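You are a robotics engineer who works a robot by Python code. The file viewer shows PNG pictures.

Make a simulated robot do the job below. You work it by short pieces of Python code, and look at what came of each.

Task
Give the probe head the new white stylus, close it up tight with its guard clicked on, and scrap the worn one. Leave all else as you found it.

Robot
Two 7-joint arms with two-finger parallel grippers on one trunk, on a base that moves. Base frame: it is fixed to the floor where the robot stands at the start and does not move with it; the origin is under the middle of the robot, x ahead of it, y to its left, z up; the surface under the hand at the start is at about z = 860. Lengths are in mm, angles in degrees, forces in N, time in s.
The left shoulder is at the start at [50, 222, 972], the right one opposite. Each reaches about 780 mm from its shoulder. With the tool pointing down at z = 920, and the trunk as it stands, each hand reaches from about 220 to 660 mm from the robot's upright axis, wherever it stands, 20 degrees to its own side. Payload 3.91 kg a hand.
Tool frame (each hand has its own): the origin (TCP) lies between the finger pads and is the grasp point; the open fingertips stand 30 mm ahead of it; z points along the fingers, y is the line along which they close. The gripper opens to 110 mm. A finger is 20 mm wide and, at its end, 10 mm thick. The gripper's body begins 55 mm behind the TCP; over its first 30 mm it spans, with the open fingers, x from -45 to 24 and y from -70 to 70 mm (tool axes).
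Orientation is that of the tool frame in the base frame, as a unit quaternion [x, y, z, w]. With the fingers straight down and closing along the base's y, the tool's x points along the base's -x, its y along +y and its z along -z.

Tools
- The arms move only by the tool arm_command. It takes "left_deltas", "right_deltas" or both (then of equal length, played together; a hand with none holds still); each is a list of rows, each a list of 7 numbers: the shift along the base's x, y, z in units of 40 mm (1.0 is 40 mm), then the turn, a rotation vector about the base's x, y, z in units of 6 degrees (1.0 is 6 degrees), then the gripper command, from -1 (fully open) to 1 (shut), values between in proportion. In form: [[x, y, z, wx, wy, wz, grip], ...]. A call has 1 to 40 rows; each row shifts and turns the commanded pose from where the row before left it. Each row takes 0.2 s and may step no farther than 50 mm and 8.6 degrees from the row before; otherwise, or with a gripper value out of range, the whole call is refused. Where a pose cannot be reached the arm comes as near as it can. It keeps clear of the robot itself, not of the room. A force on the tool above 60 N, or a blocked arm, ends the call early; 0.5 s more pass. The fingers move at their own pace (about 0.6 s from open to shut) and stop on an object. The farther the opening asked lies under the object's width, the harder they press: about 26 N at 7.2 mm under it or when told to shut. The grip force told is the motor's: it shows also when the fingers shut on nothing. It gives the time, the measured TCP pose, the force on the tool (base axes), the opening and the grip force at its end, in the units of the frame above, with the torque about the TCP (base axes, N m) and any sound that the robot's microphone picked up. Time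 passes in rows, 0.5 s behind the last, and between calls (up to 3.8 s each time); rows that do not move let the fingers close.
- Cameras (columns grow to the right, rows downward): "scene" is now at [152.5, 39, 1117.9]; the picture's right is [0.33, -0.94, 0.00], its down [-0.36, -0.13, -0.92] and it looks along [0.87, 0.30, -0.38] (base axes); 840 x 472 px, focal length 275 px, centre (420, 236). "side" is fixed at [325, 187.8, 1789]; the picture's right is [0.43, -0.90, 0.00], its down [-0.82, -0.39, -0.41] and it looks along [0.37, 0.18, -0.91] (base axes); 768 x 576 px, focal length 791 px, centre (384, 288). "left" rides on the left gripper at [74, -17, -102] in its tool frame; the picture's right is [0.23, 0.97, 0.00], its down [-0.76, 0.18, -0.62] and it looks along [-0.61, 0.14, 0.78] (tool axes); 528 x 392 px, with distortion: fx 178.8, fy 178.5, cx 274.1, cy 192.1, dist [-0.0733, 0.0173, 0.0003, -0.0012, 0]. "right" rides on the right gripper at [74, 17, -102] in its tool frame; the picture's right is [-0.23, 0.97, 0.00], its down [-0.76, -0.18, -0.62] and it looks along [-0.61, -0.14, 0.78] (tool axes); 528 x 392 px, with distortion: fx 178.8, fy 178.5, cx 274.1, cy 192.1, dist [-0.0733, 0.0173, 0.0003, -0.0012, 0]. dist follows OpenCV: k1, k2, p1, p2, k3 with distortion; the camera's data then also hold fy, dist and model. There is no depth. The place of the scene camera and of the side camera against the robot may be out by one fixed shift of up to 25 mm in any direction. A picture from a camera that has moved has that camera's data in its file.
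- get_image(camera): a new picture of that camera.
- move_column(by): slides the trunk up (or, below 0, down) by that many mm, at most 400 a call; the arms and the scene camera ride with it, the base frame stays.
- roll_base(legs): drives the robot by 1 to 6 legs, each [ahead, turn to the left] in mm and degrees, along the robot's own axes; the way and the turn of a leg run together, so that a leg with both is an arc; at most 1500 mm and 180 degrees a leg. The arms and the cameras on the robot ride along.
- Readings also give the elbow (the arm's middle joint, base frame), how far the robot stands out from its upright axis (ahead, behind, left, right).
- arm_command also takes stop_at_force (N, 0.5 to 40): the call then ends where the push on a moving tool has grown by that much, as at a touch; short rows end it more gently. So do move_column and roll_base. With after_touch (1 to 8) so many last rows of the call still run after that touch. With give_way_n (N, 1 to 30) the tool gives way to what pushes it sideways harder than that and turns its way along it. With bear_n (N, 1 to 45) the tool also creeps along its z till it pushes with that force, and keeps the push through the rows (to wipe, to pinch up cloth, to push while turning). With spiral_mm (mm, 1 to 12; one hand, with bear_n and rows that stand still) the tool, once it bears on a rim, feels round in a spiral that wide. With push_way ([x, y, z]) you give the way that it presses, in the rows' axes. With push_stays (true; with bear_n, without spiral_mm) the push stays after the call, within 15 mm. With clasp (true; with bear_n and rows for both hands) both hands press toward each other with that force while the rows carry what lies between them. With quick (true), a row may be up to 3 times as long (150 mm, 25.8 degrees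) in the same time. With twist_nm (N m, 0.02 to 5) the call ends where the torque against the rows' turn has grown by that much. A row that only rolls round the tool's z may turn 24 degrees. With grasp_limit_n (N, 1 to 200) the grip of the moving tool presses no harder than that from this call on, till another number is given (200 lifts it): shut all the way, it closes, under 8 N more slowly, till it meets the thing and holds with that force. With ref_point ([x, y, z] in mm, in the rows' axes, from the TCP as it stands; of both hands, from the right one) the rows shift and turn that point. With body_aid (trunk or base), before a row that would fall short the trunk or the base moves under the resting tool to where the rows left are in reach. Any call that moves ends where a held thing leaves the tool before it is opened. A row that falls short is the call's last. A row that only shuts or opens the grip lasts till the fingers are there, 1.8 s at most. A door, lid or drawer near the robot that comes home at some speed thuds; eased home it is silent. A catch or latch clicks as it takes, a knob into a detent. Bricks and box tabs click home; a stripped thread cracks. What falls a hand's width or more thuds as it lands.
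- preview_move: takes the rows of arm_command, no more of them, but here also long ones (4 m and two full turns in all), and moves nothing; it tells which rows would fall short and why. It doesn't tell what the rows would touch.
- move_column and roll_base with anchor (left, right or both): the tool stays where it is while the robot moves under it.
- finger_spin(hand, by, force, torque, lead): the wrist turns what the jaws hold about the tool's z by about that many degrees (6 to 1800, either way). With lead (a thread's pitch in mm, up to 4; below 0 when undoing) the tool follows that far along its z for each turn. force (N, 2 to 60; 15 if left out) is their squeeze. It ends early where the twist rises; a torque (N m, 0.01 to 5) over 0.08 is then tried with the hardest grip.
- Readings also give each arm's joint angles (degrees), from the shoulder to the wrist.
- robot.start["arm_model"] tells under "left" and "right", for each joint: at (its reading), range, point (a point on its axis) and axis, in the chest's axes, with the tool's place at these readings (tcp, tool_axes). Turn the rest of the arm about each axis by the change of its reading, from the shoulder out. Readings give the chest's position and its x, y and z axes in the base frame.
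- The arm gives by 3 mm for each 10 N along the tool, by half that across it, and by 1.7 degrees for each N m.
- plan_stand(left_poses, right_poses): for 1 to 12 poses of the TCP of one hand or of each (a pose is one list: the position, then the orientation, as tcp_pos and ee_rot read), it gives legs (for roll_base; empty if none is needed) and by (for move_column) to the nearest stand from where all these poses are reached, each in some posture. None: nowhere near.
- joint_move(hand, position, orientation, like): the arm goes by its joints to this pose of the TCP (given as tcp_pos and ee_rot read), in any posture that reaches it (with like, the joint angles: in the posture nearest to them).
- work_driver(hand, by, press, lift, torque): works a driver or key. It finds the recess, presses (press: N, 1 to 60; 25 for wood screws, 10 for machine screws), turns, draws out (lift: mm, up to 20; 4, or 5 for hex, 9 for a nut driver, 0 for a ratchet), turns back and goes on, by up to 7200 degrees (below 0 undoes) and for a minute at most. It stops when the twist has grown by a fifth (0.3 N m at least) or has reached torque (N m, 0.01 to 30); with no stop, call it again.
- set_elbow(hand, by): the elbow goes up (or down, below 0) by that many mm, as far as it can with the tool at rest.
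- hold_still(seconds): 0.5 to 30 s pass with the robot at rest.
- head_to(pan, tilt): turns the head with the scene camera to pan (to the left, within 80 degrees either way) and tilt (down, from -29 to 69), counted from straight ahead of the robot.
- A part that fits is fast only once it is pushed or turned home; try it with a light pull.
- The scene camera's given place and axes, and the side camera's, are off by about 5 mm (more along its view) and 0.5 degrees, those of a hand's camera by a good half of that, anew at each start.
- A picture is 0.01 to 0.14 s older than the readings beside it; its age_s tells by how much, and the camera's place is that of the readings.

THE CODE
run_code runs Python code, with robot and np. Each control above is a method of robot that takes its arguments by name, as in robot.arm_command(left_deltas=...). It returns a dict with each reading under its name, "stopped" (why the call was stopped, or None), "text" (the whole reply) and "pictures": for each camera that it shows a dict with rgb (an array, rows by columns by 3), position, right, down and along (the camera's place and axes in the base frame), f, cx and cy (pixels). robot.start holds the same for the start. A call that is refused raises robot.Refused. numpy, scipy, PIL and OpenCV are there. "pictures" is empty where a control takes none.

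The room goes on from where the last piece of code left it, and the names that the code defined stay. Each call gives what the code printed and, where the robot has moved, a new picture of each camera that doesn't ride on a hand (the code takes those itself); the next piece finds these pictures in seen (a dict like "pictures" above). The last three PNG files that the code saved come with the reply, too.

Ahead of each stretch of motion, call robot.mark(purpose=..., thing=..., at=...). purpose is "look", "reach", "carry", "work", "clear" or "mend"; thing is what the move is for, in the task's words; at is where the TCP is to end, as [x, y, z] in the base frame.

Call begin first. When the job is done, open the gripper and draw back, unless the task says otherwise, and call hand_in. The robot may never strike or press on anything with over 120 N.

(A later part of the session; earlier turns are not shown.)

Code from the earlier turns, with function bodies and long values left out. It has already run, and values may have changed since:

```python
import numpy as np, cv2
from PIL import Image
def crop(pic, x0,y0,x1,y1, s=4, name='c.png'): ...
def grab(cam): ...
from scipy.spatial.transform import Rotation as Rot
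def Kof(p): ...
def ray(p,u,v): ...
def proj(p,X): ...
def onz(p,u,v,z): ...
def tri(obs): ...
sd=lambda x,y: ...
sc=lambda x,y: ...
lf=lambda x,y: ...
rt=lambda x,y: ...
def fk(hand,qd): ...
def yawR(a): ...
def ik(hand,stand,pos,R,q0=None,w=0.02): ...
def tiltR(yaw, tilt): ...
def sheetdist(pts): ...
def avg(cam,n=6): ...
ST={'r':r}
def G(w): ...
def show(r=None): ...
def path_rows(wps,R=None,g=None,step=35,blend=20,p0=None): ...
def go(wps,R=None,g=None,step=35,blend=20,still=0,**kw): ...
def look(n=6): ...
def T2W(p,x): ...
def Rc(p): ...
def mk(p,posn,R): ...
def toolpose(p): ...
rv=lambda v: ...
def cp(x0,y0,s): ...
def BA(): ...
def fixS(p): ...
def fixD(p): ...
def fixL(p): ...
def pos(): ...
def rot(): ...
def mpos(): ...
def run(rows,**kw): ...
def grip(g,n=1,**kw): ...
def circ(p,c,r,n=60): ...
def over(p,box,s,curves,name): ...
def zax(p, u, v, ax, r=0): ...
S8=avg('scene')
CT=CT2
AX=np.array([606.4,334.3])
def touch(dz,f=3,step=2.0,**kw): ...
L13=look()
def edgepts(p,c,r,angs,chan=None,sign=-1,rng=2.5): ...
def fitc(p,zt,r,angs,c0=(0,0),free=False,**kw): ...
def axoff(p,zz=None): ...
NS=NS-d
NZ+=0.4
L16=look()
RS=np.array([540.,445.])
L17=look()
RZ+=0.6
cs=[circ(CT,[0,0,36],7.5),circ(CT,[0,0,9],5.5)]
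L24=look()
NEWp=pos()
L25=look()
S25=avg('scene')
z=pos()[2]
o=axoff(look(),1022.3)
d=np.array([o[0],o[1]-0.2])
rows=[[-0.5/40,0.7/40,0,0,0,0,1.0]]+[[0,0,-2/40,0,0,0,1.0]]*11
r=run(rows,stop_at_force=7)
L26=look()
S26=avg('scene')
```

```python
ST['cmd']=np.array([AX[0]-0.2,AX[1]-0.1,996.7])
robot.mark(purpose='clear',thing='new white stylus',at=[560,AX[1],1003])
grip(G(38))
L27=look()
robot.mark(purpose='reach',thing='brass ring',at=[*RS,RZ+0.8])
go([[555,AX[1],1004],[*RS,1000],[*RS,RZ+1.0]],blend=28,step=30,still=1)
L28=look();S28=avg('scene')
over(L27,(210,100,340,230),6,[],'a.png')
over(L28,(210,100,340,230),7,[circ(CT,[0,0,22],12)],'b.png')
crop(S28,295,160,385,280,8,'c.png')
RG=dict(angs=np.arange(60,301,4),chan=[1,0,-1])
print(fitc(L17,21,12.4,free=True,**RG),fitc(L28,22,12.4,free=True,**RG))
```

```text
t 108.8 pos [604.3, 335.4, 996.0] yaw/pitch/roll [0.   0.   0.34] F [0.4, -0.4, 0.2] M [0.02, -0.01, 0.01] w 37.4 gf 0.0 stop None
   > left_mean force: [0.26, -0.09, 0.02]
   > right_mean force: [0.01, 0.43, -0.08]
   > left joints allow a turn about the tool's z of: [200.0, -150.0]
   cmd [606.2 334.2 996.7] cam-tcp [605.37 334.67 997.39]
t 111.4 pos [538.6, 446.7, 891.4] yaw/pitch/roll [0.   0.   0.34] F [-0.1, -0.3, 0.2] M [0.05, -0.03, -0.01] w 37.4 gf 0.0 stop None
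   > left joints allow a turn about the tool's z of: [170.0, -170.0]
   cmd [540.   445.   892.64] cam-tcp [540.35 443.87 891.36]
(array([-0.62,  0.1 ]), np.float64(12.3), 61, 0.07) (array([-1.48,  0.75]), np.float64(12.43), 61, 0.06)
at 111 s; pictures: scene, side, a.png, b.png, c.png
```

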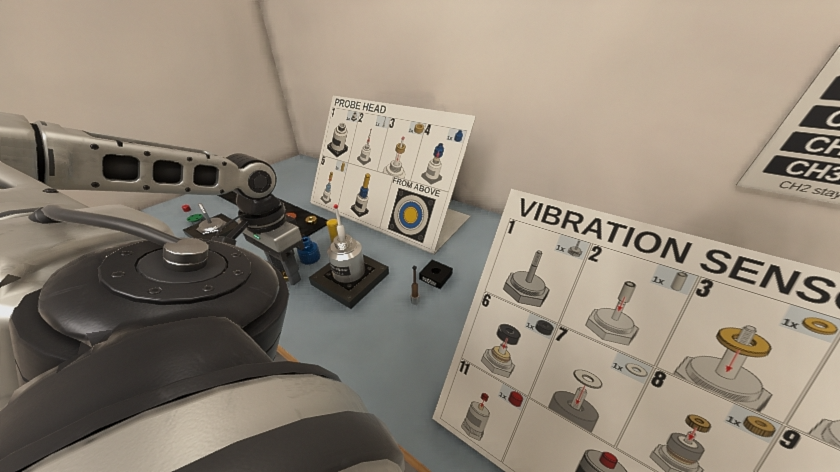

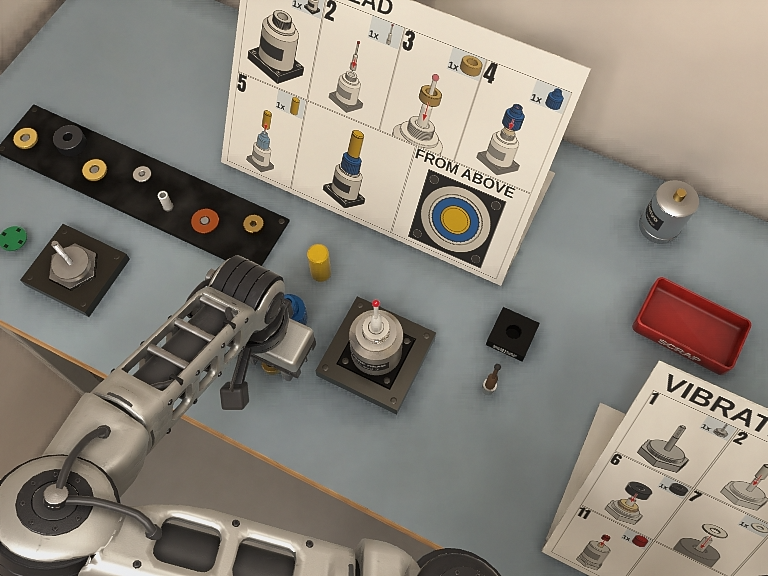

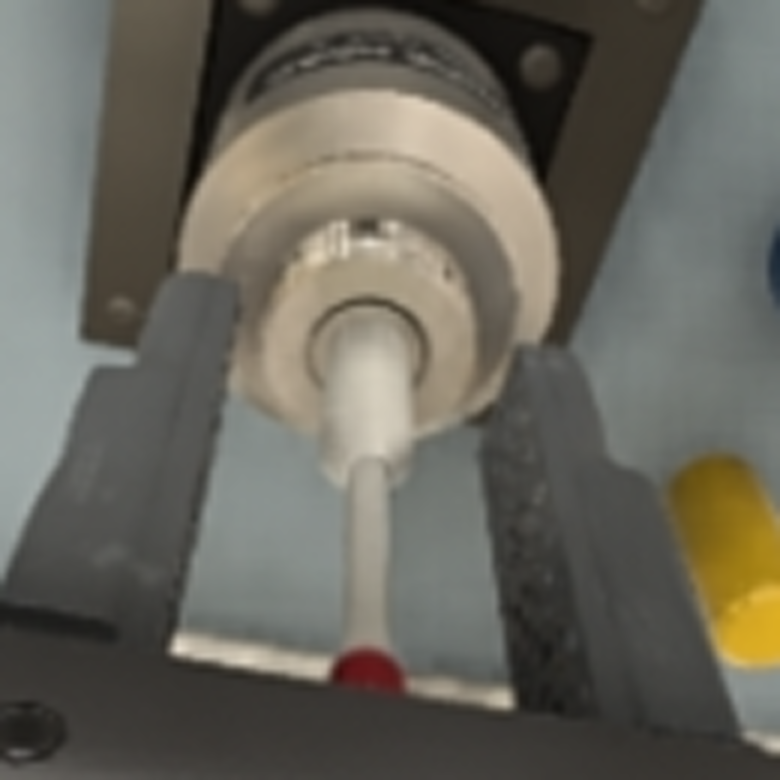

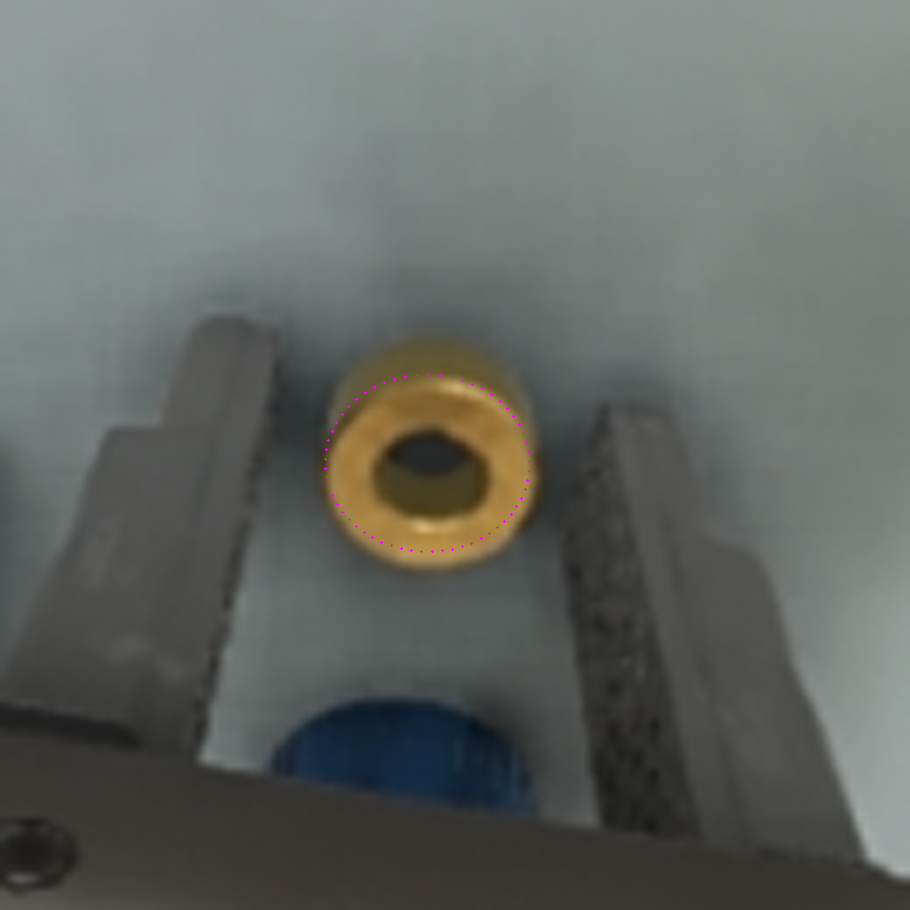

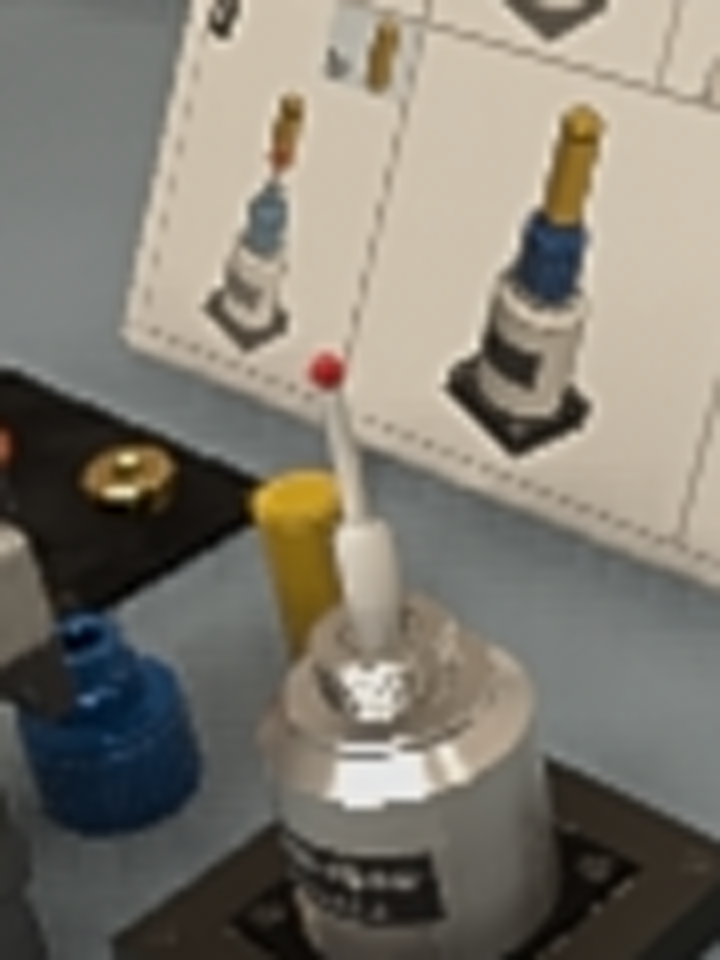

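```python
ST['cmd']-=np.array([0.2,0.6,1.0])
run([[0.5/40,0.6/40,0,0,0,0,1.0],[0,0,0,0,0,0,1.0]])
assert 22<ST['r']['left_width']<26.5
robot.mark(purpose='carry',thing='brass ring',at=[*AX,993.5])
go([[*pos()[:2],1090],[*AX,1090],[*AX,1072]],blend=50,step=36,still=1)
L29=look();S29=avg('scene');axoff(L29)
RG2=dict(angs=np.arange(120,241,3),chan=[1,0,-1])
print(fitc(L16,21,12.3,**RG),fitc(L29,21,12.3,**RG))
over(L29,(210,70,340,200),8,[circ(CT,[0,0,22],12),circ(CT,[0,0,1072-1029],4)],'b.png')
crop(S29,295,160,385,280,8,'c.png')
```

```text
t 112.1 pos [541.1, 446.4, 890.0] yaw/pitch/roll [0.   0.   0.34] F [0.1, 0.0, 0.0] M [-0.01, 0.0, 0.0] w 23.7 gf 26.2 stop None
   > left joints allow a turn about the tool's z of: [170.0, -170.0]
   cmd [540.3  445.   891.64] cam-tcp [540.49 444.63 891.3 ]
t 114.8 pos [605.8, 334.8, 1072.8] yaw/pitch/roll [0.   0.   0.34] F [0.0, 0.2, -0.2] M [0.0, -0.02, -0.01] w 23.7 gf 26.1 stop None
   > left joints allow a turn about the tool's z of: [200.0, -160.0]
   cmd [ 606.4  334.3 1072. ] cam-tcp [ 606.65  333.41 1072.67]
   axis lies at [-0.75 -0.71] from the tool; n 57 sd 0.2
(array([-0.46,  0.15]), 12.3, 61, 0.18) (array([-1.09,  0.2 ]), 12.3, 61, 0.13)
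at 115 s; pictures: scene, side, b.png, c.png
```

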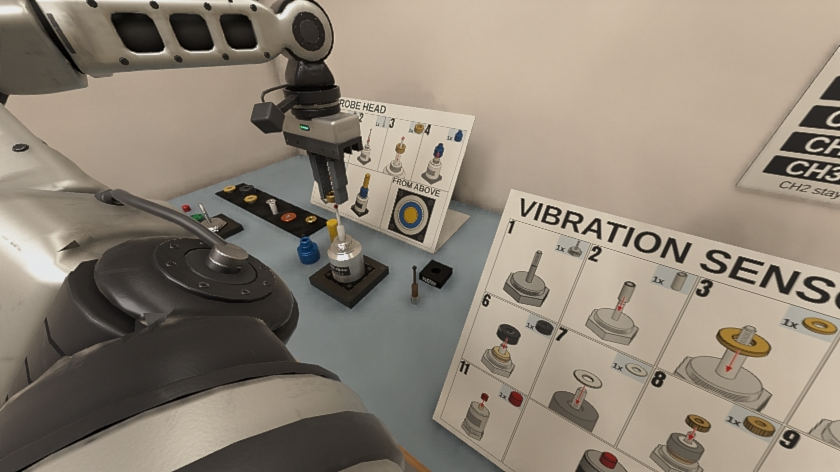

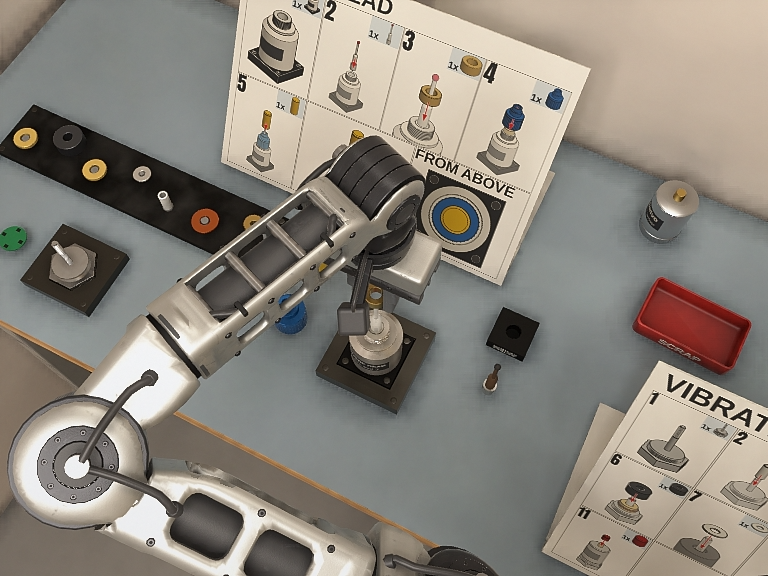

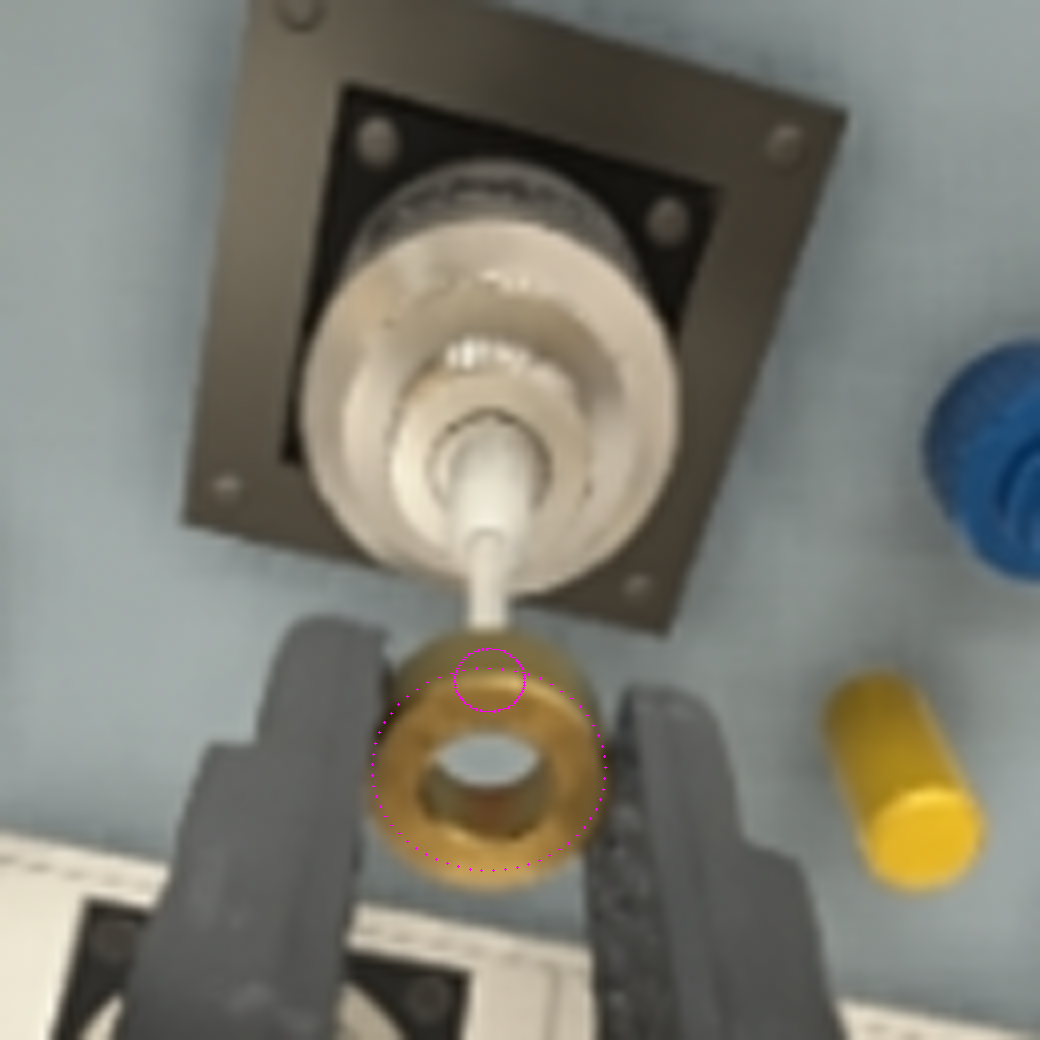

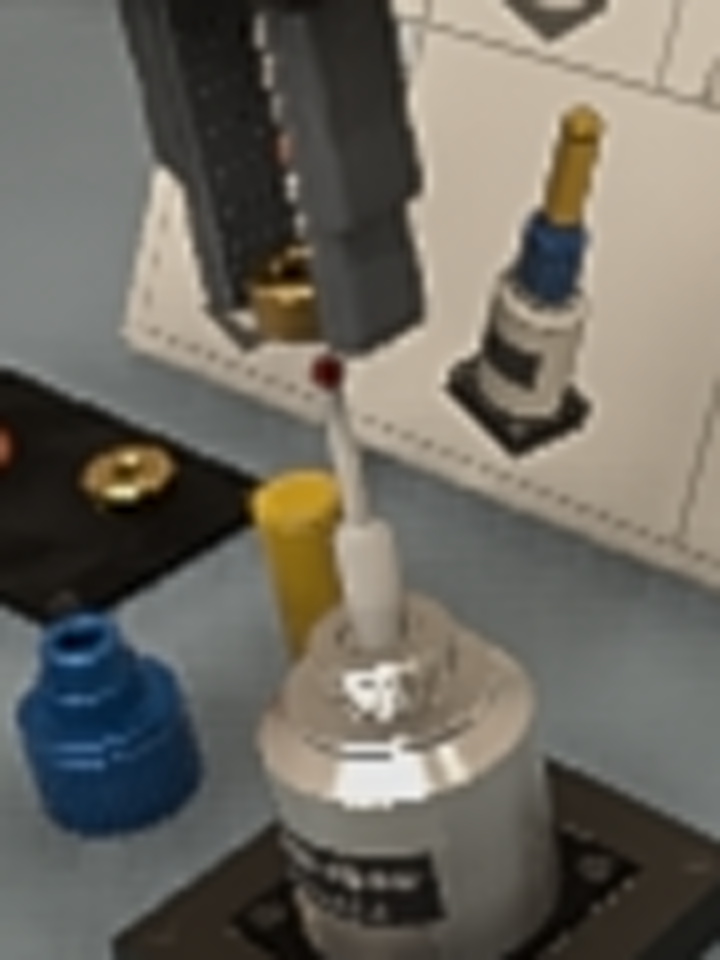

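```python
ST['cmd']+=np.array([0.4,0.3,0.6])
rows=[[-0.9/40,-0.3/40,-3/40,0,0,0,1.0]]+[[0,0,-5/40,0,0,0,1.0]]*9+[[0,0,-3/40,0,0,0,1.0]]*9+[[0,0,-1.5/40,0,0,0,1.0]]*7
r=run(rows,stop_at_force=5)
ST['cmd'][2]=(r['left_tcp_pos'][2]+0.6+toolpose(grab('left'))[0][2])/2;print(pos())
L30=look();S30=avg('scene');axoff(L30)
over(L30,(210,100,340,230),7,[circ(CT,[0,0,22],12)],'a.png')
crop(S30,295,160,385,280,8,'c.png')
```

```text
t 120.2 pos [604.9, 335.5, 993.5] yaw/pitch/roll [0.   0.   0.34] F [-0.1, 0.4, 0.6] M [0.04, -0.01, 0.03] w 23.7 gf 26.1 stop stopped in row 24 (left hand): the force on the tool changed by as much as was asked; the commanded pose now lies on the row's line, as far along as the tool got
   > left joints allow a turn about the tool's z of: [200.0, -170.0]
   > stopped in row 24 (left hand): the force on the tool changed by as much as was asked; the commanded pose now lies on the row's line, as far along as the tool got
   cmd [605.9 334.3 987.1] cam-tcp [606.34 334.69 993.43]
[605.9  334.3  993.76]
   axis lies at [ 0.33 -0.21] from the tool; n 57 sd 0.35
at 120 s; pictures: scene, side, a.png, c.png
```

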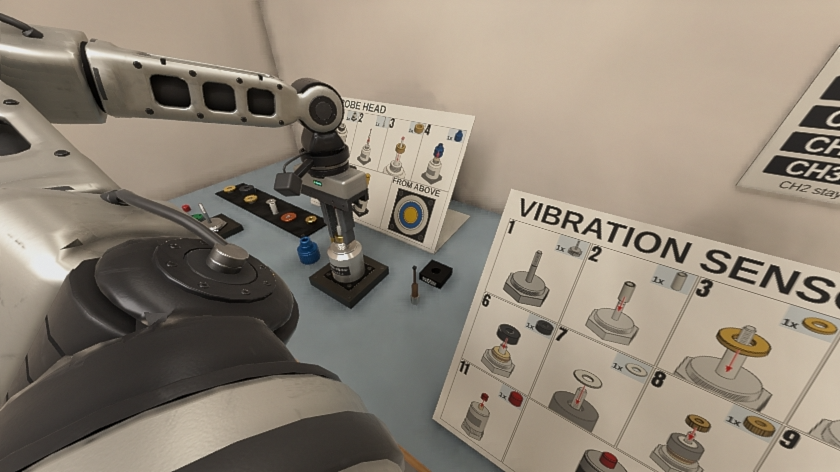

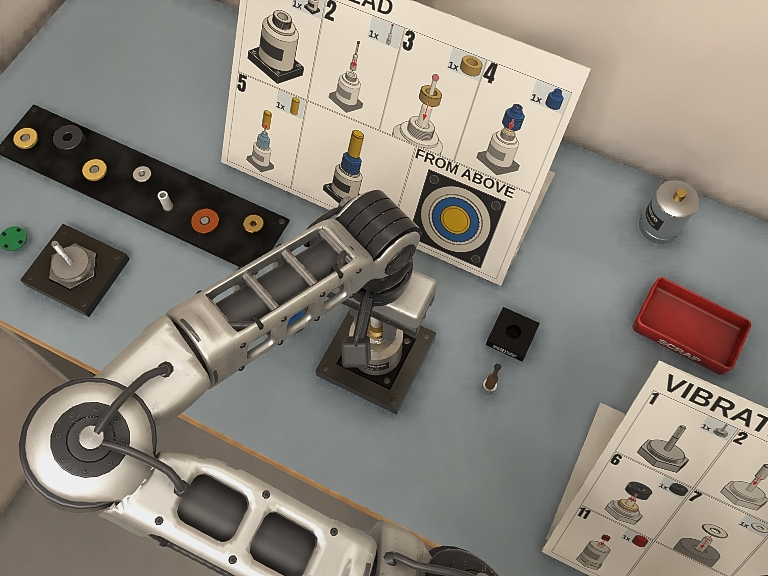

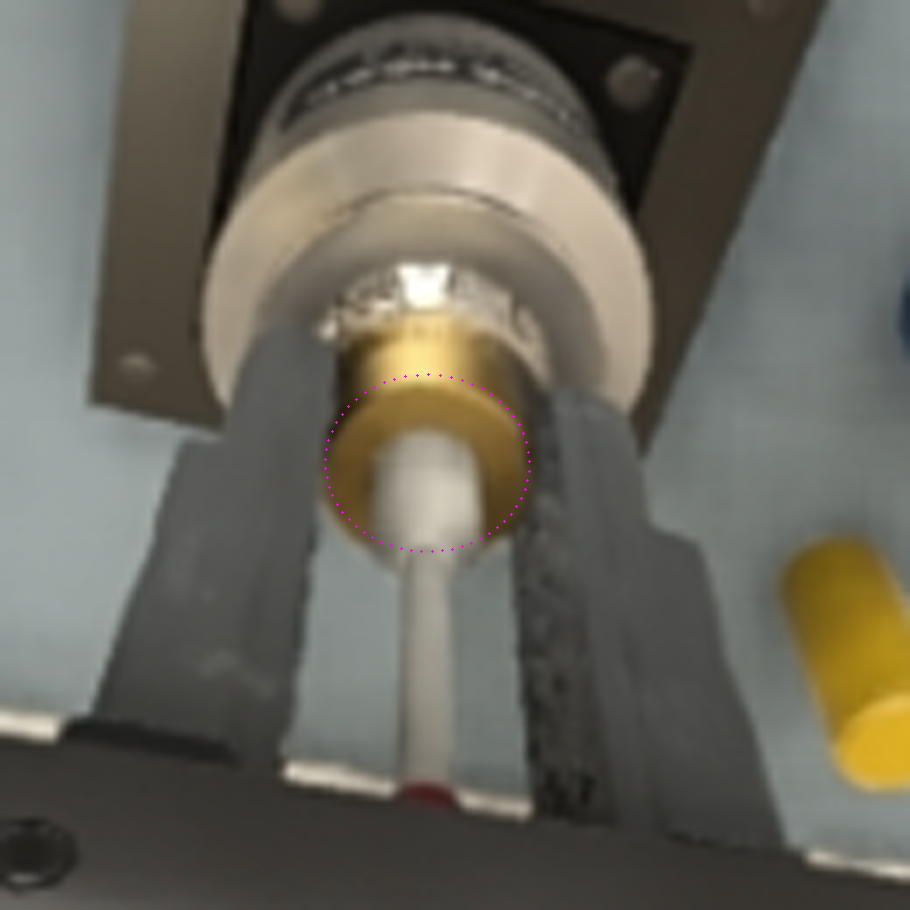

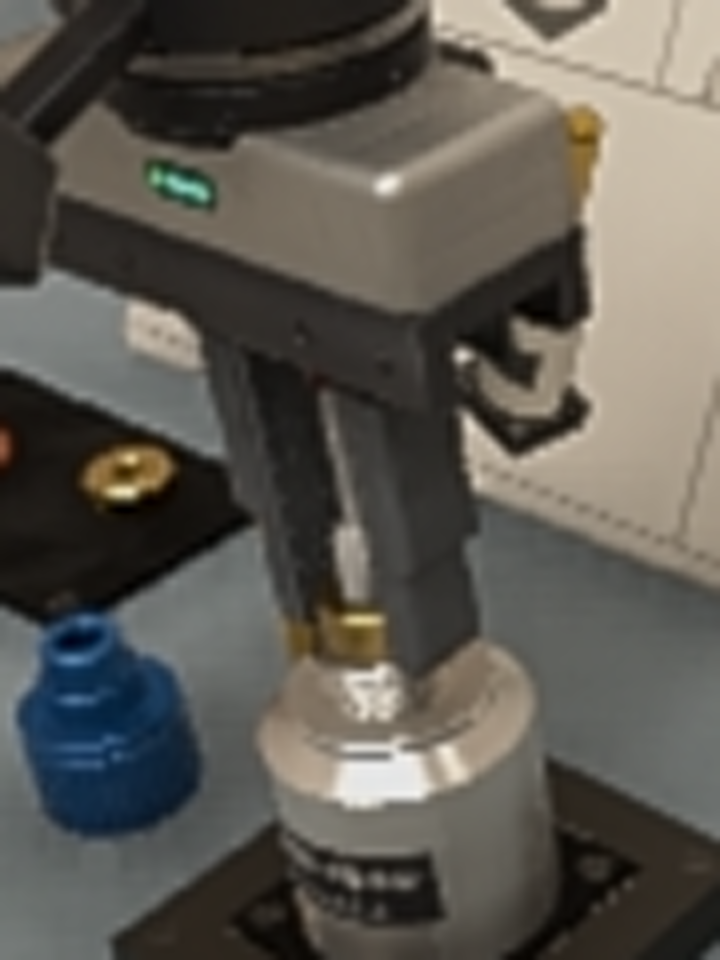

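```python
robot.mark(purpose='clear',thing='brass ring',at=[*AX,1075])
grip(G(56))
robot.mark(purpose='reach',thing='blue nut',at=[*NS,NZ])
go([[*pos()[:2],1088],[*NS,1088],[*NS,NZ]],blend=42,step=38,still=1)
L31=look();S31=avg('scene')
cn=[circ(CT,[0,0,986-975],21),circ(CT,[0,0,986-999],9.5)]
over(L13,(210,110,340,230),7,cn,'a.png')
over(L31,(210,110,340,230),7,cn,'b.png')
crop(S31,295,160,385,280,8,'c.png')
NG=dict(angs=np.arange(-75,60,3),chan=[-1,0,1])
print(fitc(L13,38.5,21,free=True,**NG),fitc(L31,38.5,21,free=True,**NG))
print(fitc(L13,38.5,21,**NG),fitc(L31,38.5,21,**NG))
```

```text
t 120.7 pos [604.9, 335.5, 993.5] yaw/pitch/roll [0.   0.   0.34] F [0.0, 0.6, 0.1] M [-0.01, 0.0, 0.02] w 55.6 gf 0.1 stop None
   > left_mean force: [0.14, 0.08, 0.14]
   > right_mean force: [0.17, 0.05, -0.17]
   > left joints allow a turn about the tool's z of: [200.0, -170.0]
   cmd [605.9  334.3  993.76] cam-tcp [606.24 334.59 993.33]
t 123.5 pos [604.2, 456.7, 898.2] yaw/pitch/roll [0.   0.   0.34] F [-0.1, 0.4, -0.6] M [-0.03, -0.02, 0.02] w 55.6 gf 0.0 stop None
   > left joints allow a turn about the tool's z of: [170.0, -210.0]
   cmd [604.3  454.65 899.06] cam-tcp [604.17 454.14 897.63]
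(array([ 0.38, -0.26]), np.float64(20.68), 45, 0.1) (array([-0.32, -0.03]), np.float64(20.87), 45, 0.12)
(array([ 0.01, -0.21]), 21, 45, 0.13) (array([-0.48, -0.01]), 21, 45, 0.13)
at 124 s; pictures: scene, side, a.png, b.png, c.png
```

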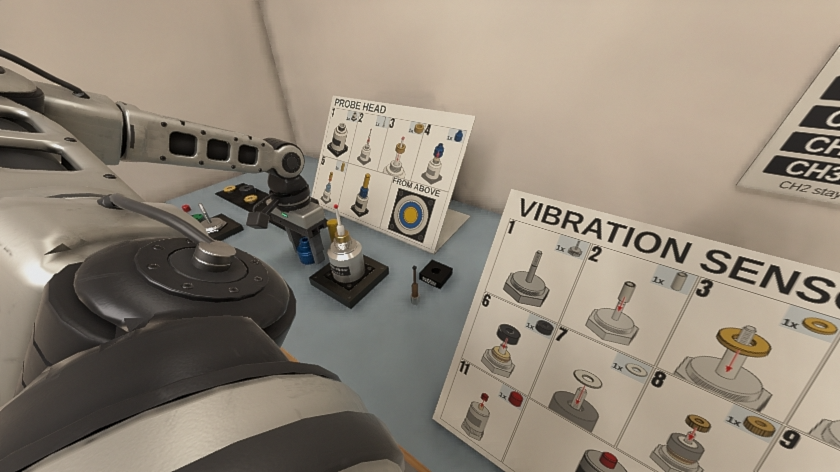

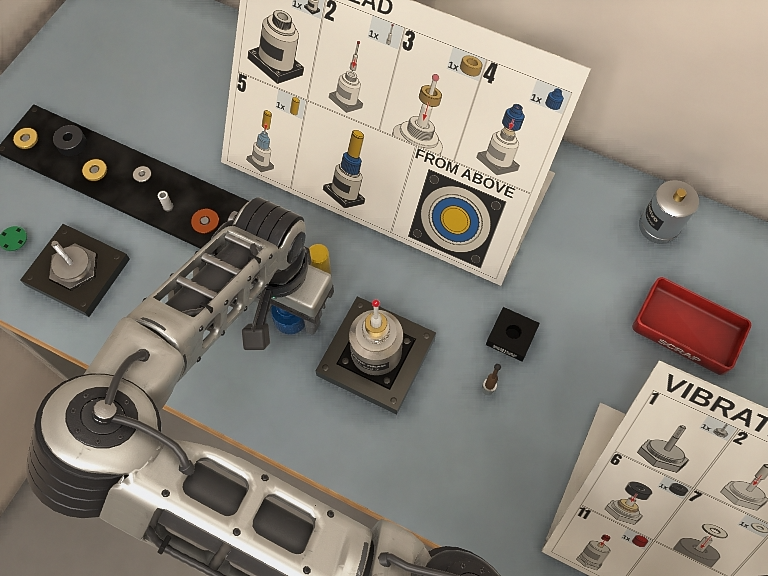

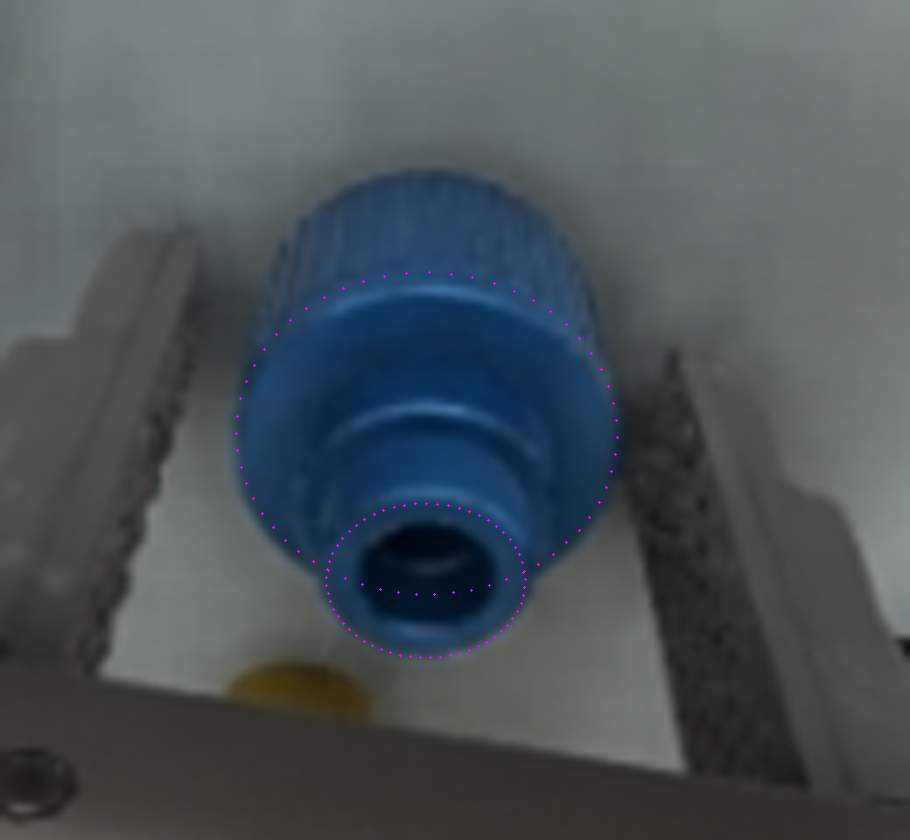

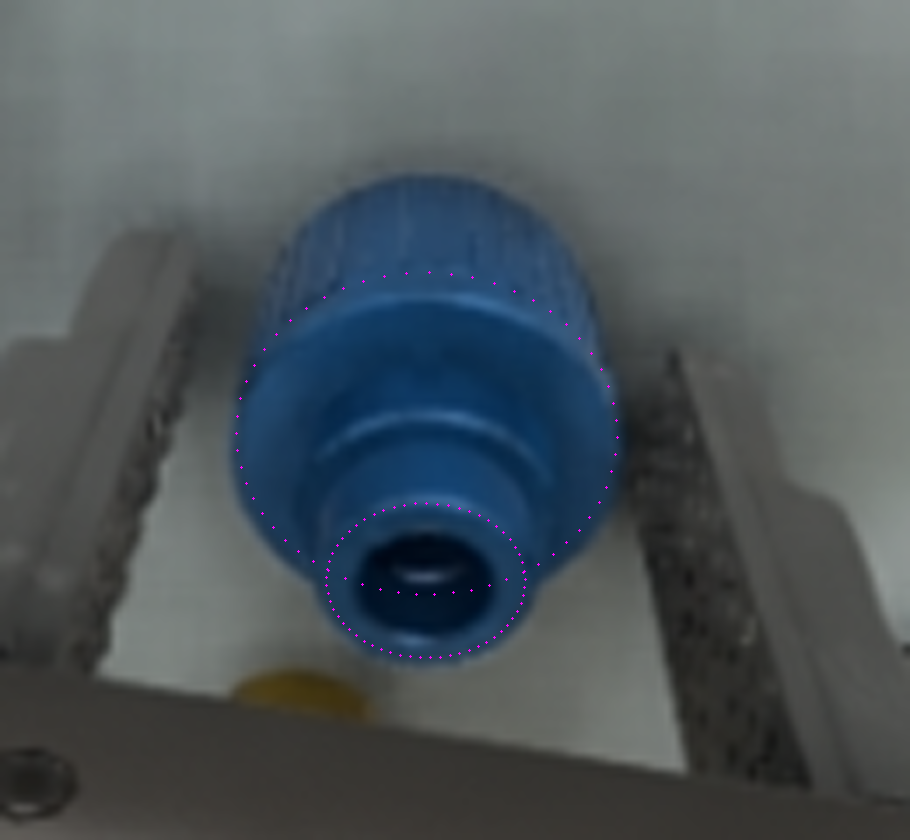

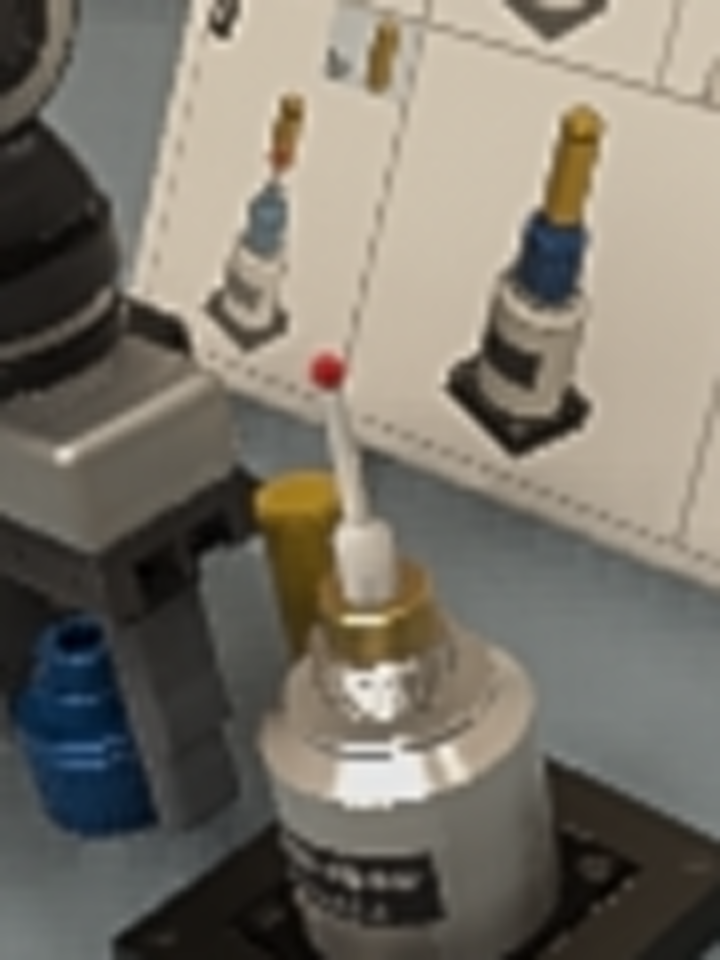

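```python
ST['cmd'][2]-=1.0
run([[0,0,0.9/40,0,0,0,1.0],[0,0,0,0,0,0,1.0]])
assert 39<ST['r']['left_width']<44
robot.mark(purpose='carry',thing='blue nut',at=[*AX,993])
Rv=Rot.from_euler('x',-0.25,degrees=True)*rot()
go([[*pos()[:2],1098],[*AX,1098],[*AX,1080]],Rv,blend=50,step=36,still=1)
ST['R']=yawR(0)
L32=look();S32=avg('scene');axoff(L32)
print(fitc(L32,38.5,21,**NG))
over(L32,(200,70,340,220),7,cn,'b.png')
crop(S32,295,160,385,280,8,'c.png')
```

```text
t 124.3 pos [602.7, 455.8, 898.1] yaw/pitch/roll [0.   0.   0.23] F [0.5, 0.4, -0.3] M [0.01, -0.02, -0.01] w 41.5 gf 26.0 stop None
   > left joints allow a turn about the tool's z of: [170.0, -210.0]
   cmd [604.3  454.65 898.96] cam-tcp [603.87 453.71 898.86]
t 126.9 pos [605.0, 336.0, 1078.8] yaw/pitch/roll [-0.11  0.11 -0.34] F [-0.6, -0.3, -0.5] M [0.0, -0.01, -0.03] w 41.5 gf 26.0 stop None
   > left joints allow a turn about the tool's z of: [200.0, -160.0]
   cmd [ 606.4  334.3 1080. ] cam-tcp [ 606.89  334.89 1079.66]
   axis lies at [-0.1   0.72] from the tool; n 57 sd 0.18
(array([-0.43,  0.09]), 21, 45, 0.12)
at 127 s; pictures: scene, side, b.png, c.png
```

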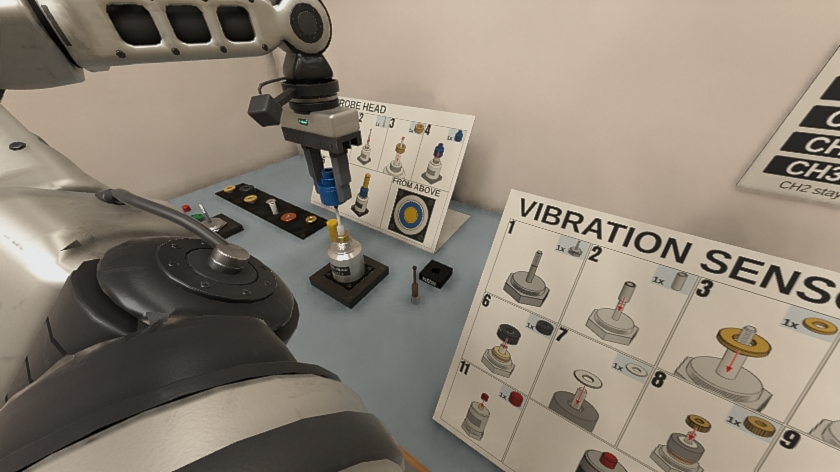

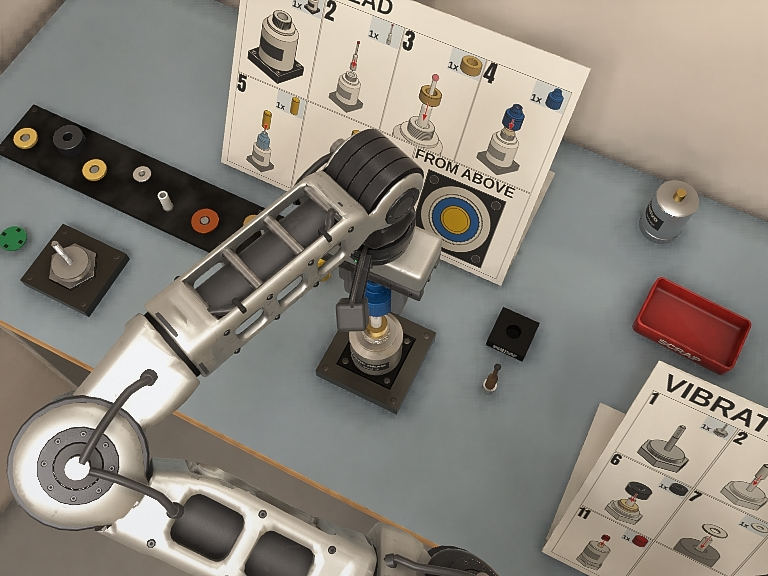

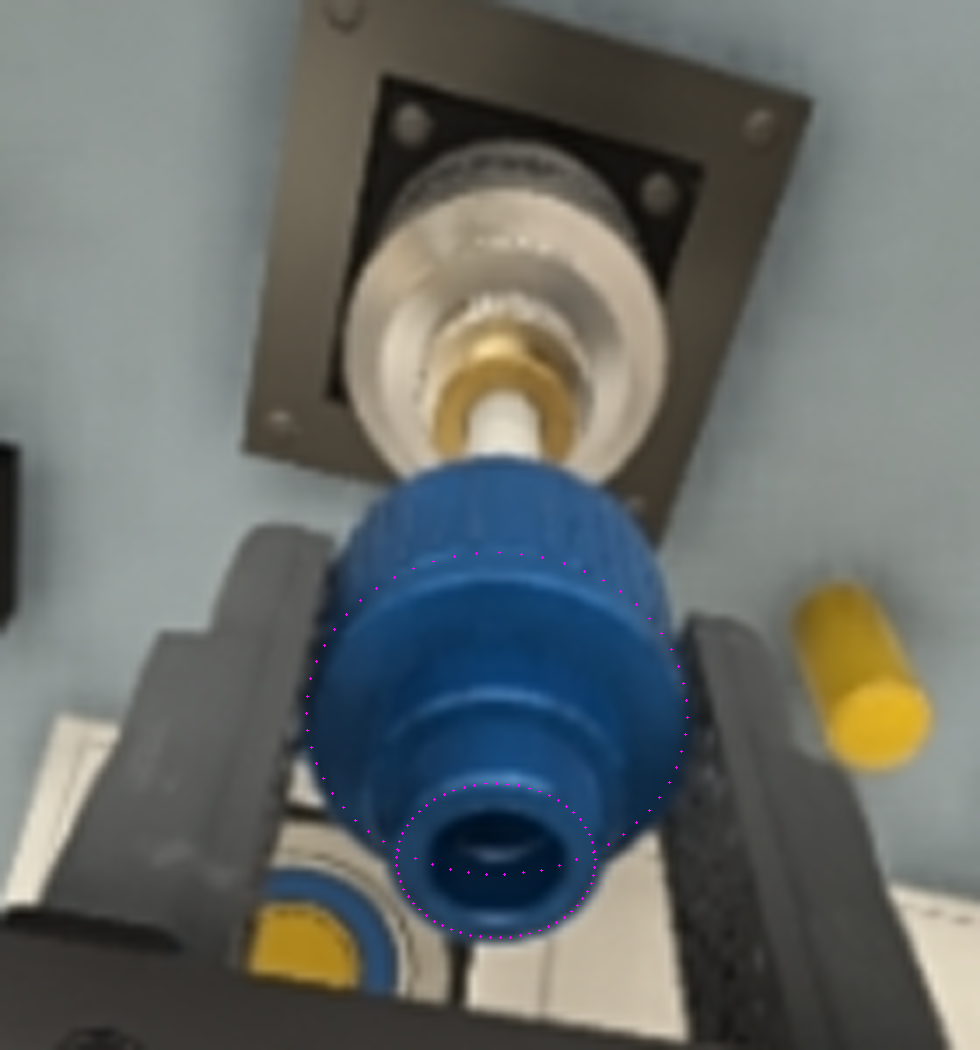

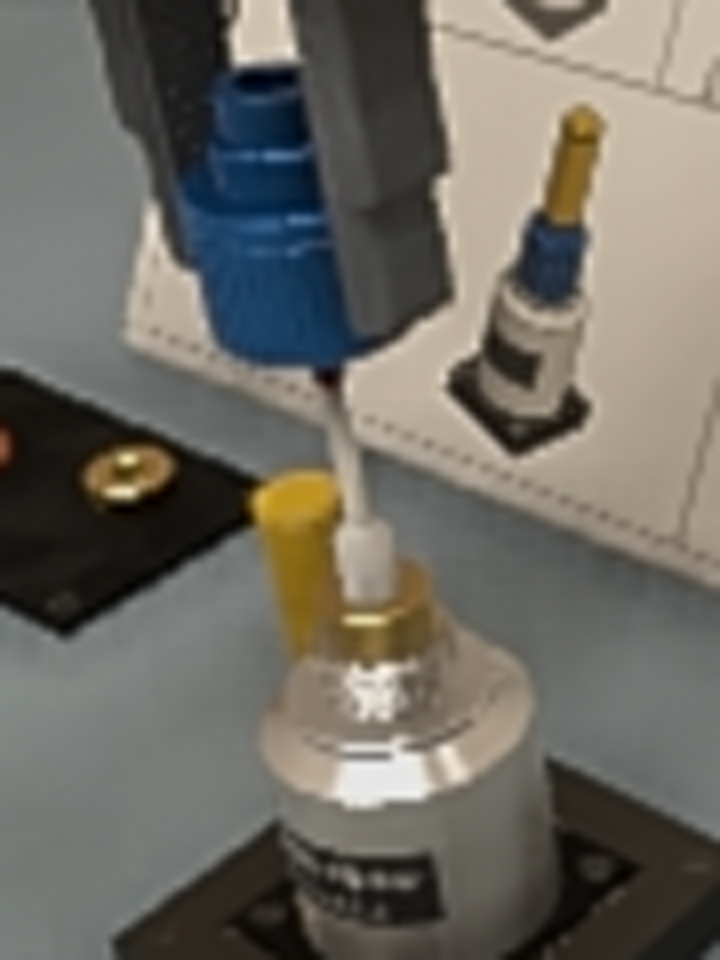

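```python
rows=[[-0.4/40,0.1/40,-4/40,0,0,0,1.0]]+[[0,0,-5/40,0,0,0,1.0]]*14+[[0,0,-2/40,0,0,0,1.0]]*11
r=run(rows,stop_at_force=5)
ST['cmd'][2]=(r['left_tcp_pos'][2]+0.6+toolpose(grab('left'))[0][2])/2;print(pos())
L33=look();S33=avg('scene');axoff(L33)
over(L33,(170,70,380,240),5,cn,'b.png')
crop(S33,290,130,410,310,6,'c.png')
```

```text
t 132.3 pos [605.0, 335.2, 991.7] yaw/pitch/roll [-0.    0.11  0.11] F [0.7, 0.4, 0.4] M [0.0, 0.02, 0.02] w 41.5 gf 25.9 stop stopped in row 25 (left hand): the force on the tool changed by as much as was asked; the commanded pose now lies on the row's line, as far along as the tool got
   > left joints allow a turn about the tool's z of: [200.0, -170.0]
   > stopped in row 25 (left hand): the force on the tool changed by as much as was asked; the commanded pose now lies on the row's line, as far along as the tool got
   cmd [606.  334.4 984. ] cam-tcp [605.43 332.92 992.63]
[606.   334.4  992.46]
   axis lies at [ 0.67 -0.2 ] from the tool; n 56 sd 0.3
at 132 s; pictures: scene, side, b.png, c.png
```

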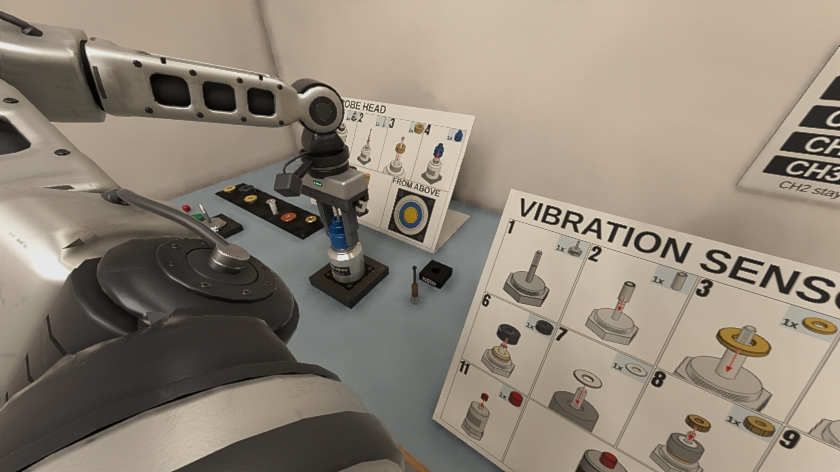

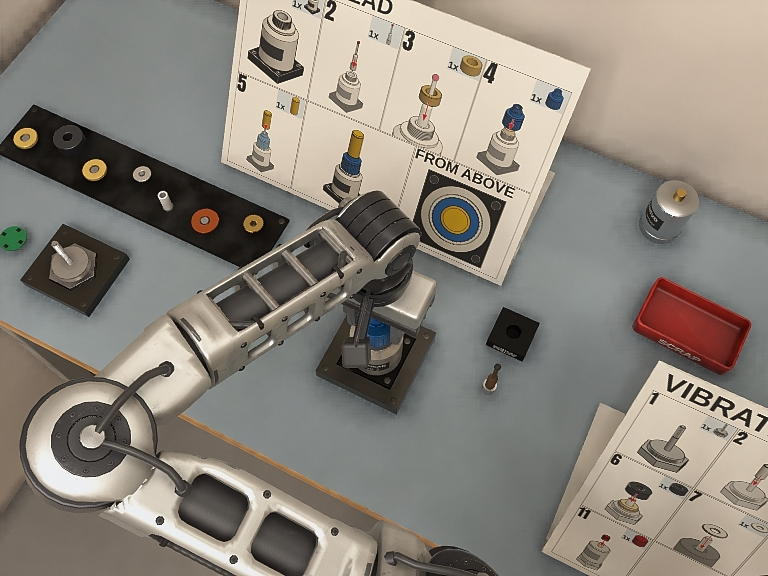

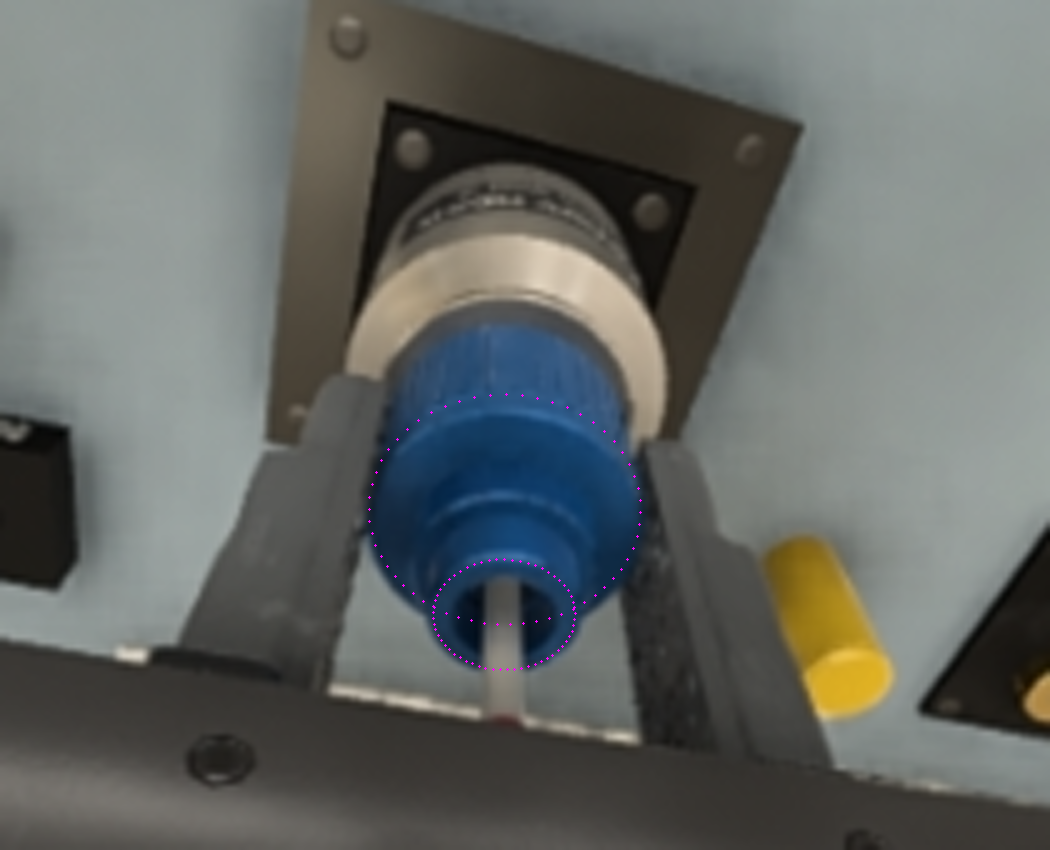

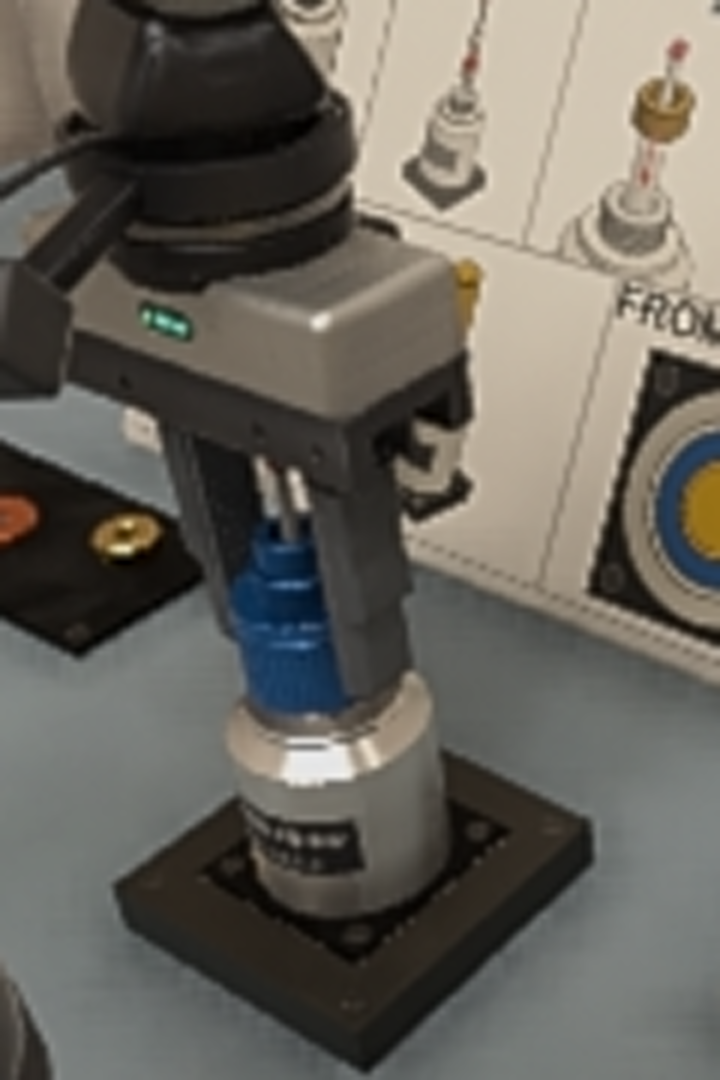

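```python
robot.mark(purpose='work',thing='blue nut of the probe head',at=[*AX,986])
r=robot.finger_spin(hand='left',by=1500,force=20,lead=2,torque=0.6);ST['r']=r;show()
L34=look();S34=avg('scene');print(toolpose(L34)[0],r['left_joint angles'])
over(L34,(170,70,380,240),5,cn,'b.png')
def pair(ps,box,s,name):
    x0,y0,x1,y1=box
    Image.fromarray(np.hstack([cv2.resize(np.ascontiguousarray(p['rgb'][y0:y1,x0:x1]),None,fx=s,fy=s,interpolation=cv2.INTER_CUBIC) for p in ps])).save(name)
pair([S8,S33,S34],(315,200,375,280),9,'c.png')
```

```text
t 182.4 pos [606.0, 335.6, 985.6] yaw/pitch/roll [-35.89  -0.04   0.11] F [-0.8, 0.4, 0.2] M [0.01, -0.02, -0.02] w 63.5 gf 0.1 stop it turns too hard, or the strokes slip, at about 0.51 N m
   > left_mean force: [-0.06, 0.1, 0.0]
   > right_mean force: [0.06, 0.08, 0.2]
   > fingers rolled: 1094.0
   > strokes: 9
   > stopped: it turns too hard, or the strokes slip, at about 0.51 N m
[605.92 333.03 986.27] [40.8, 125.4, -52.9, 121.9, 109.7, -71.7, -13.7]
at 182 s; pictures: scene, side, b.png, c.png
```

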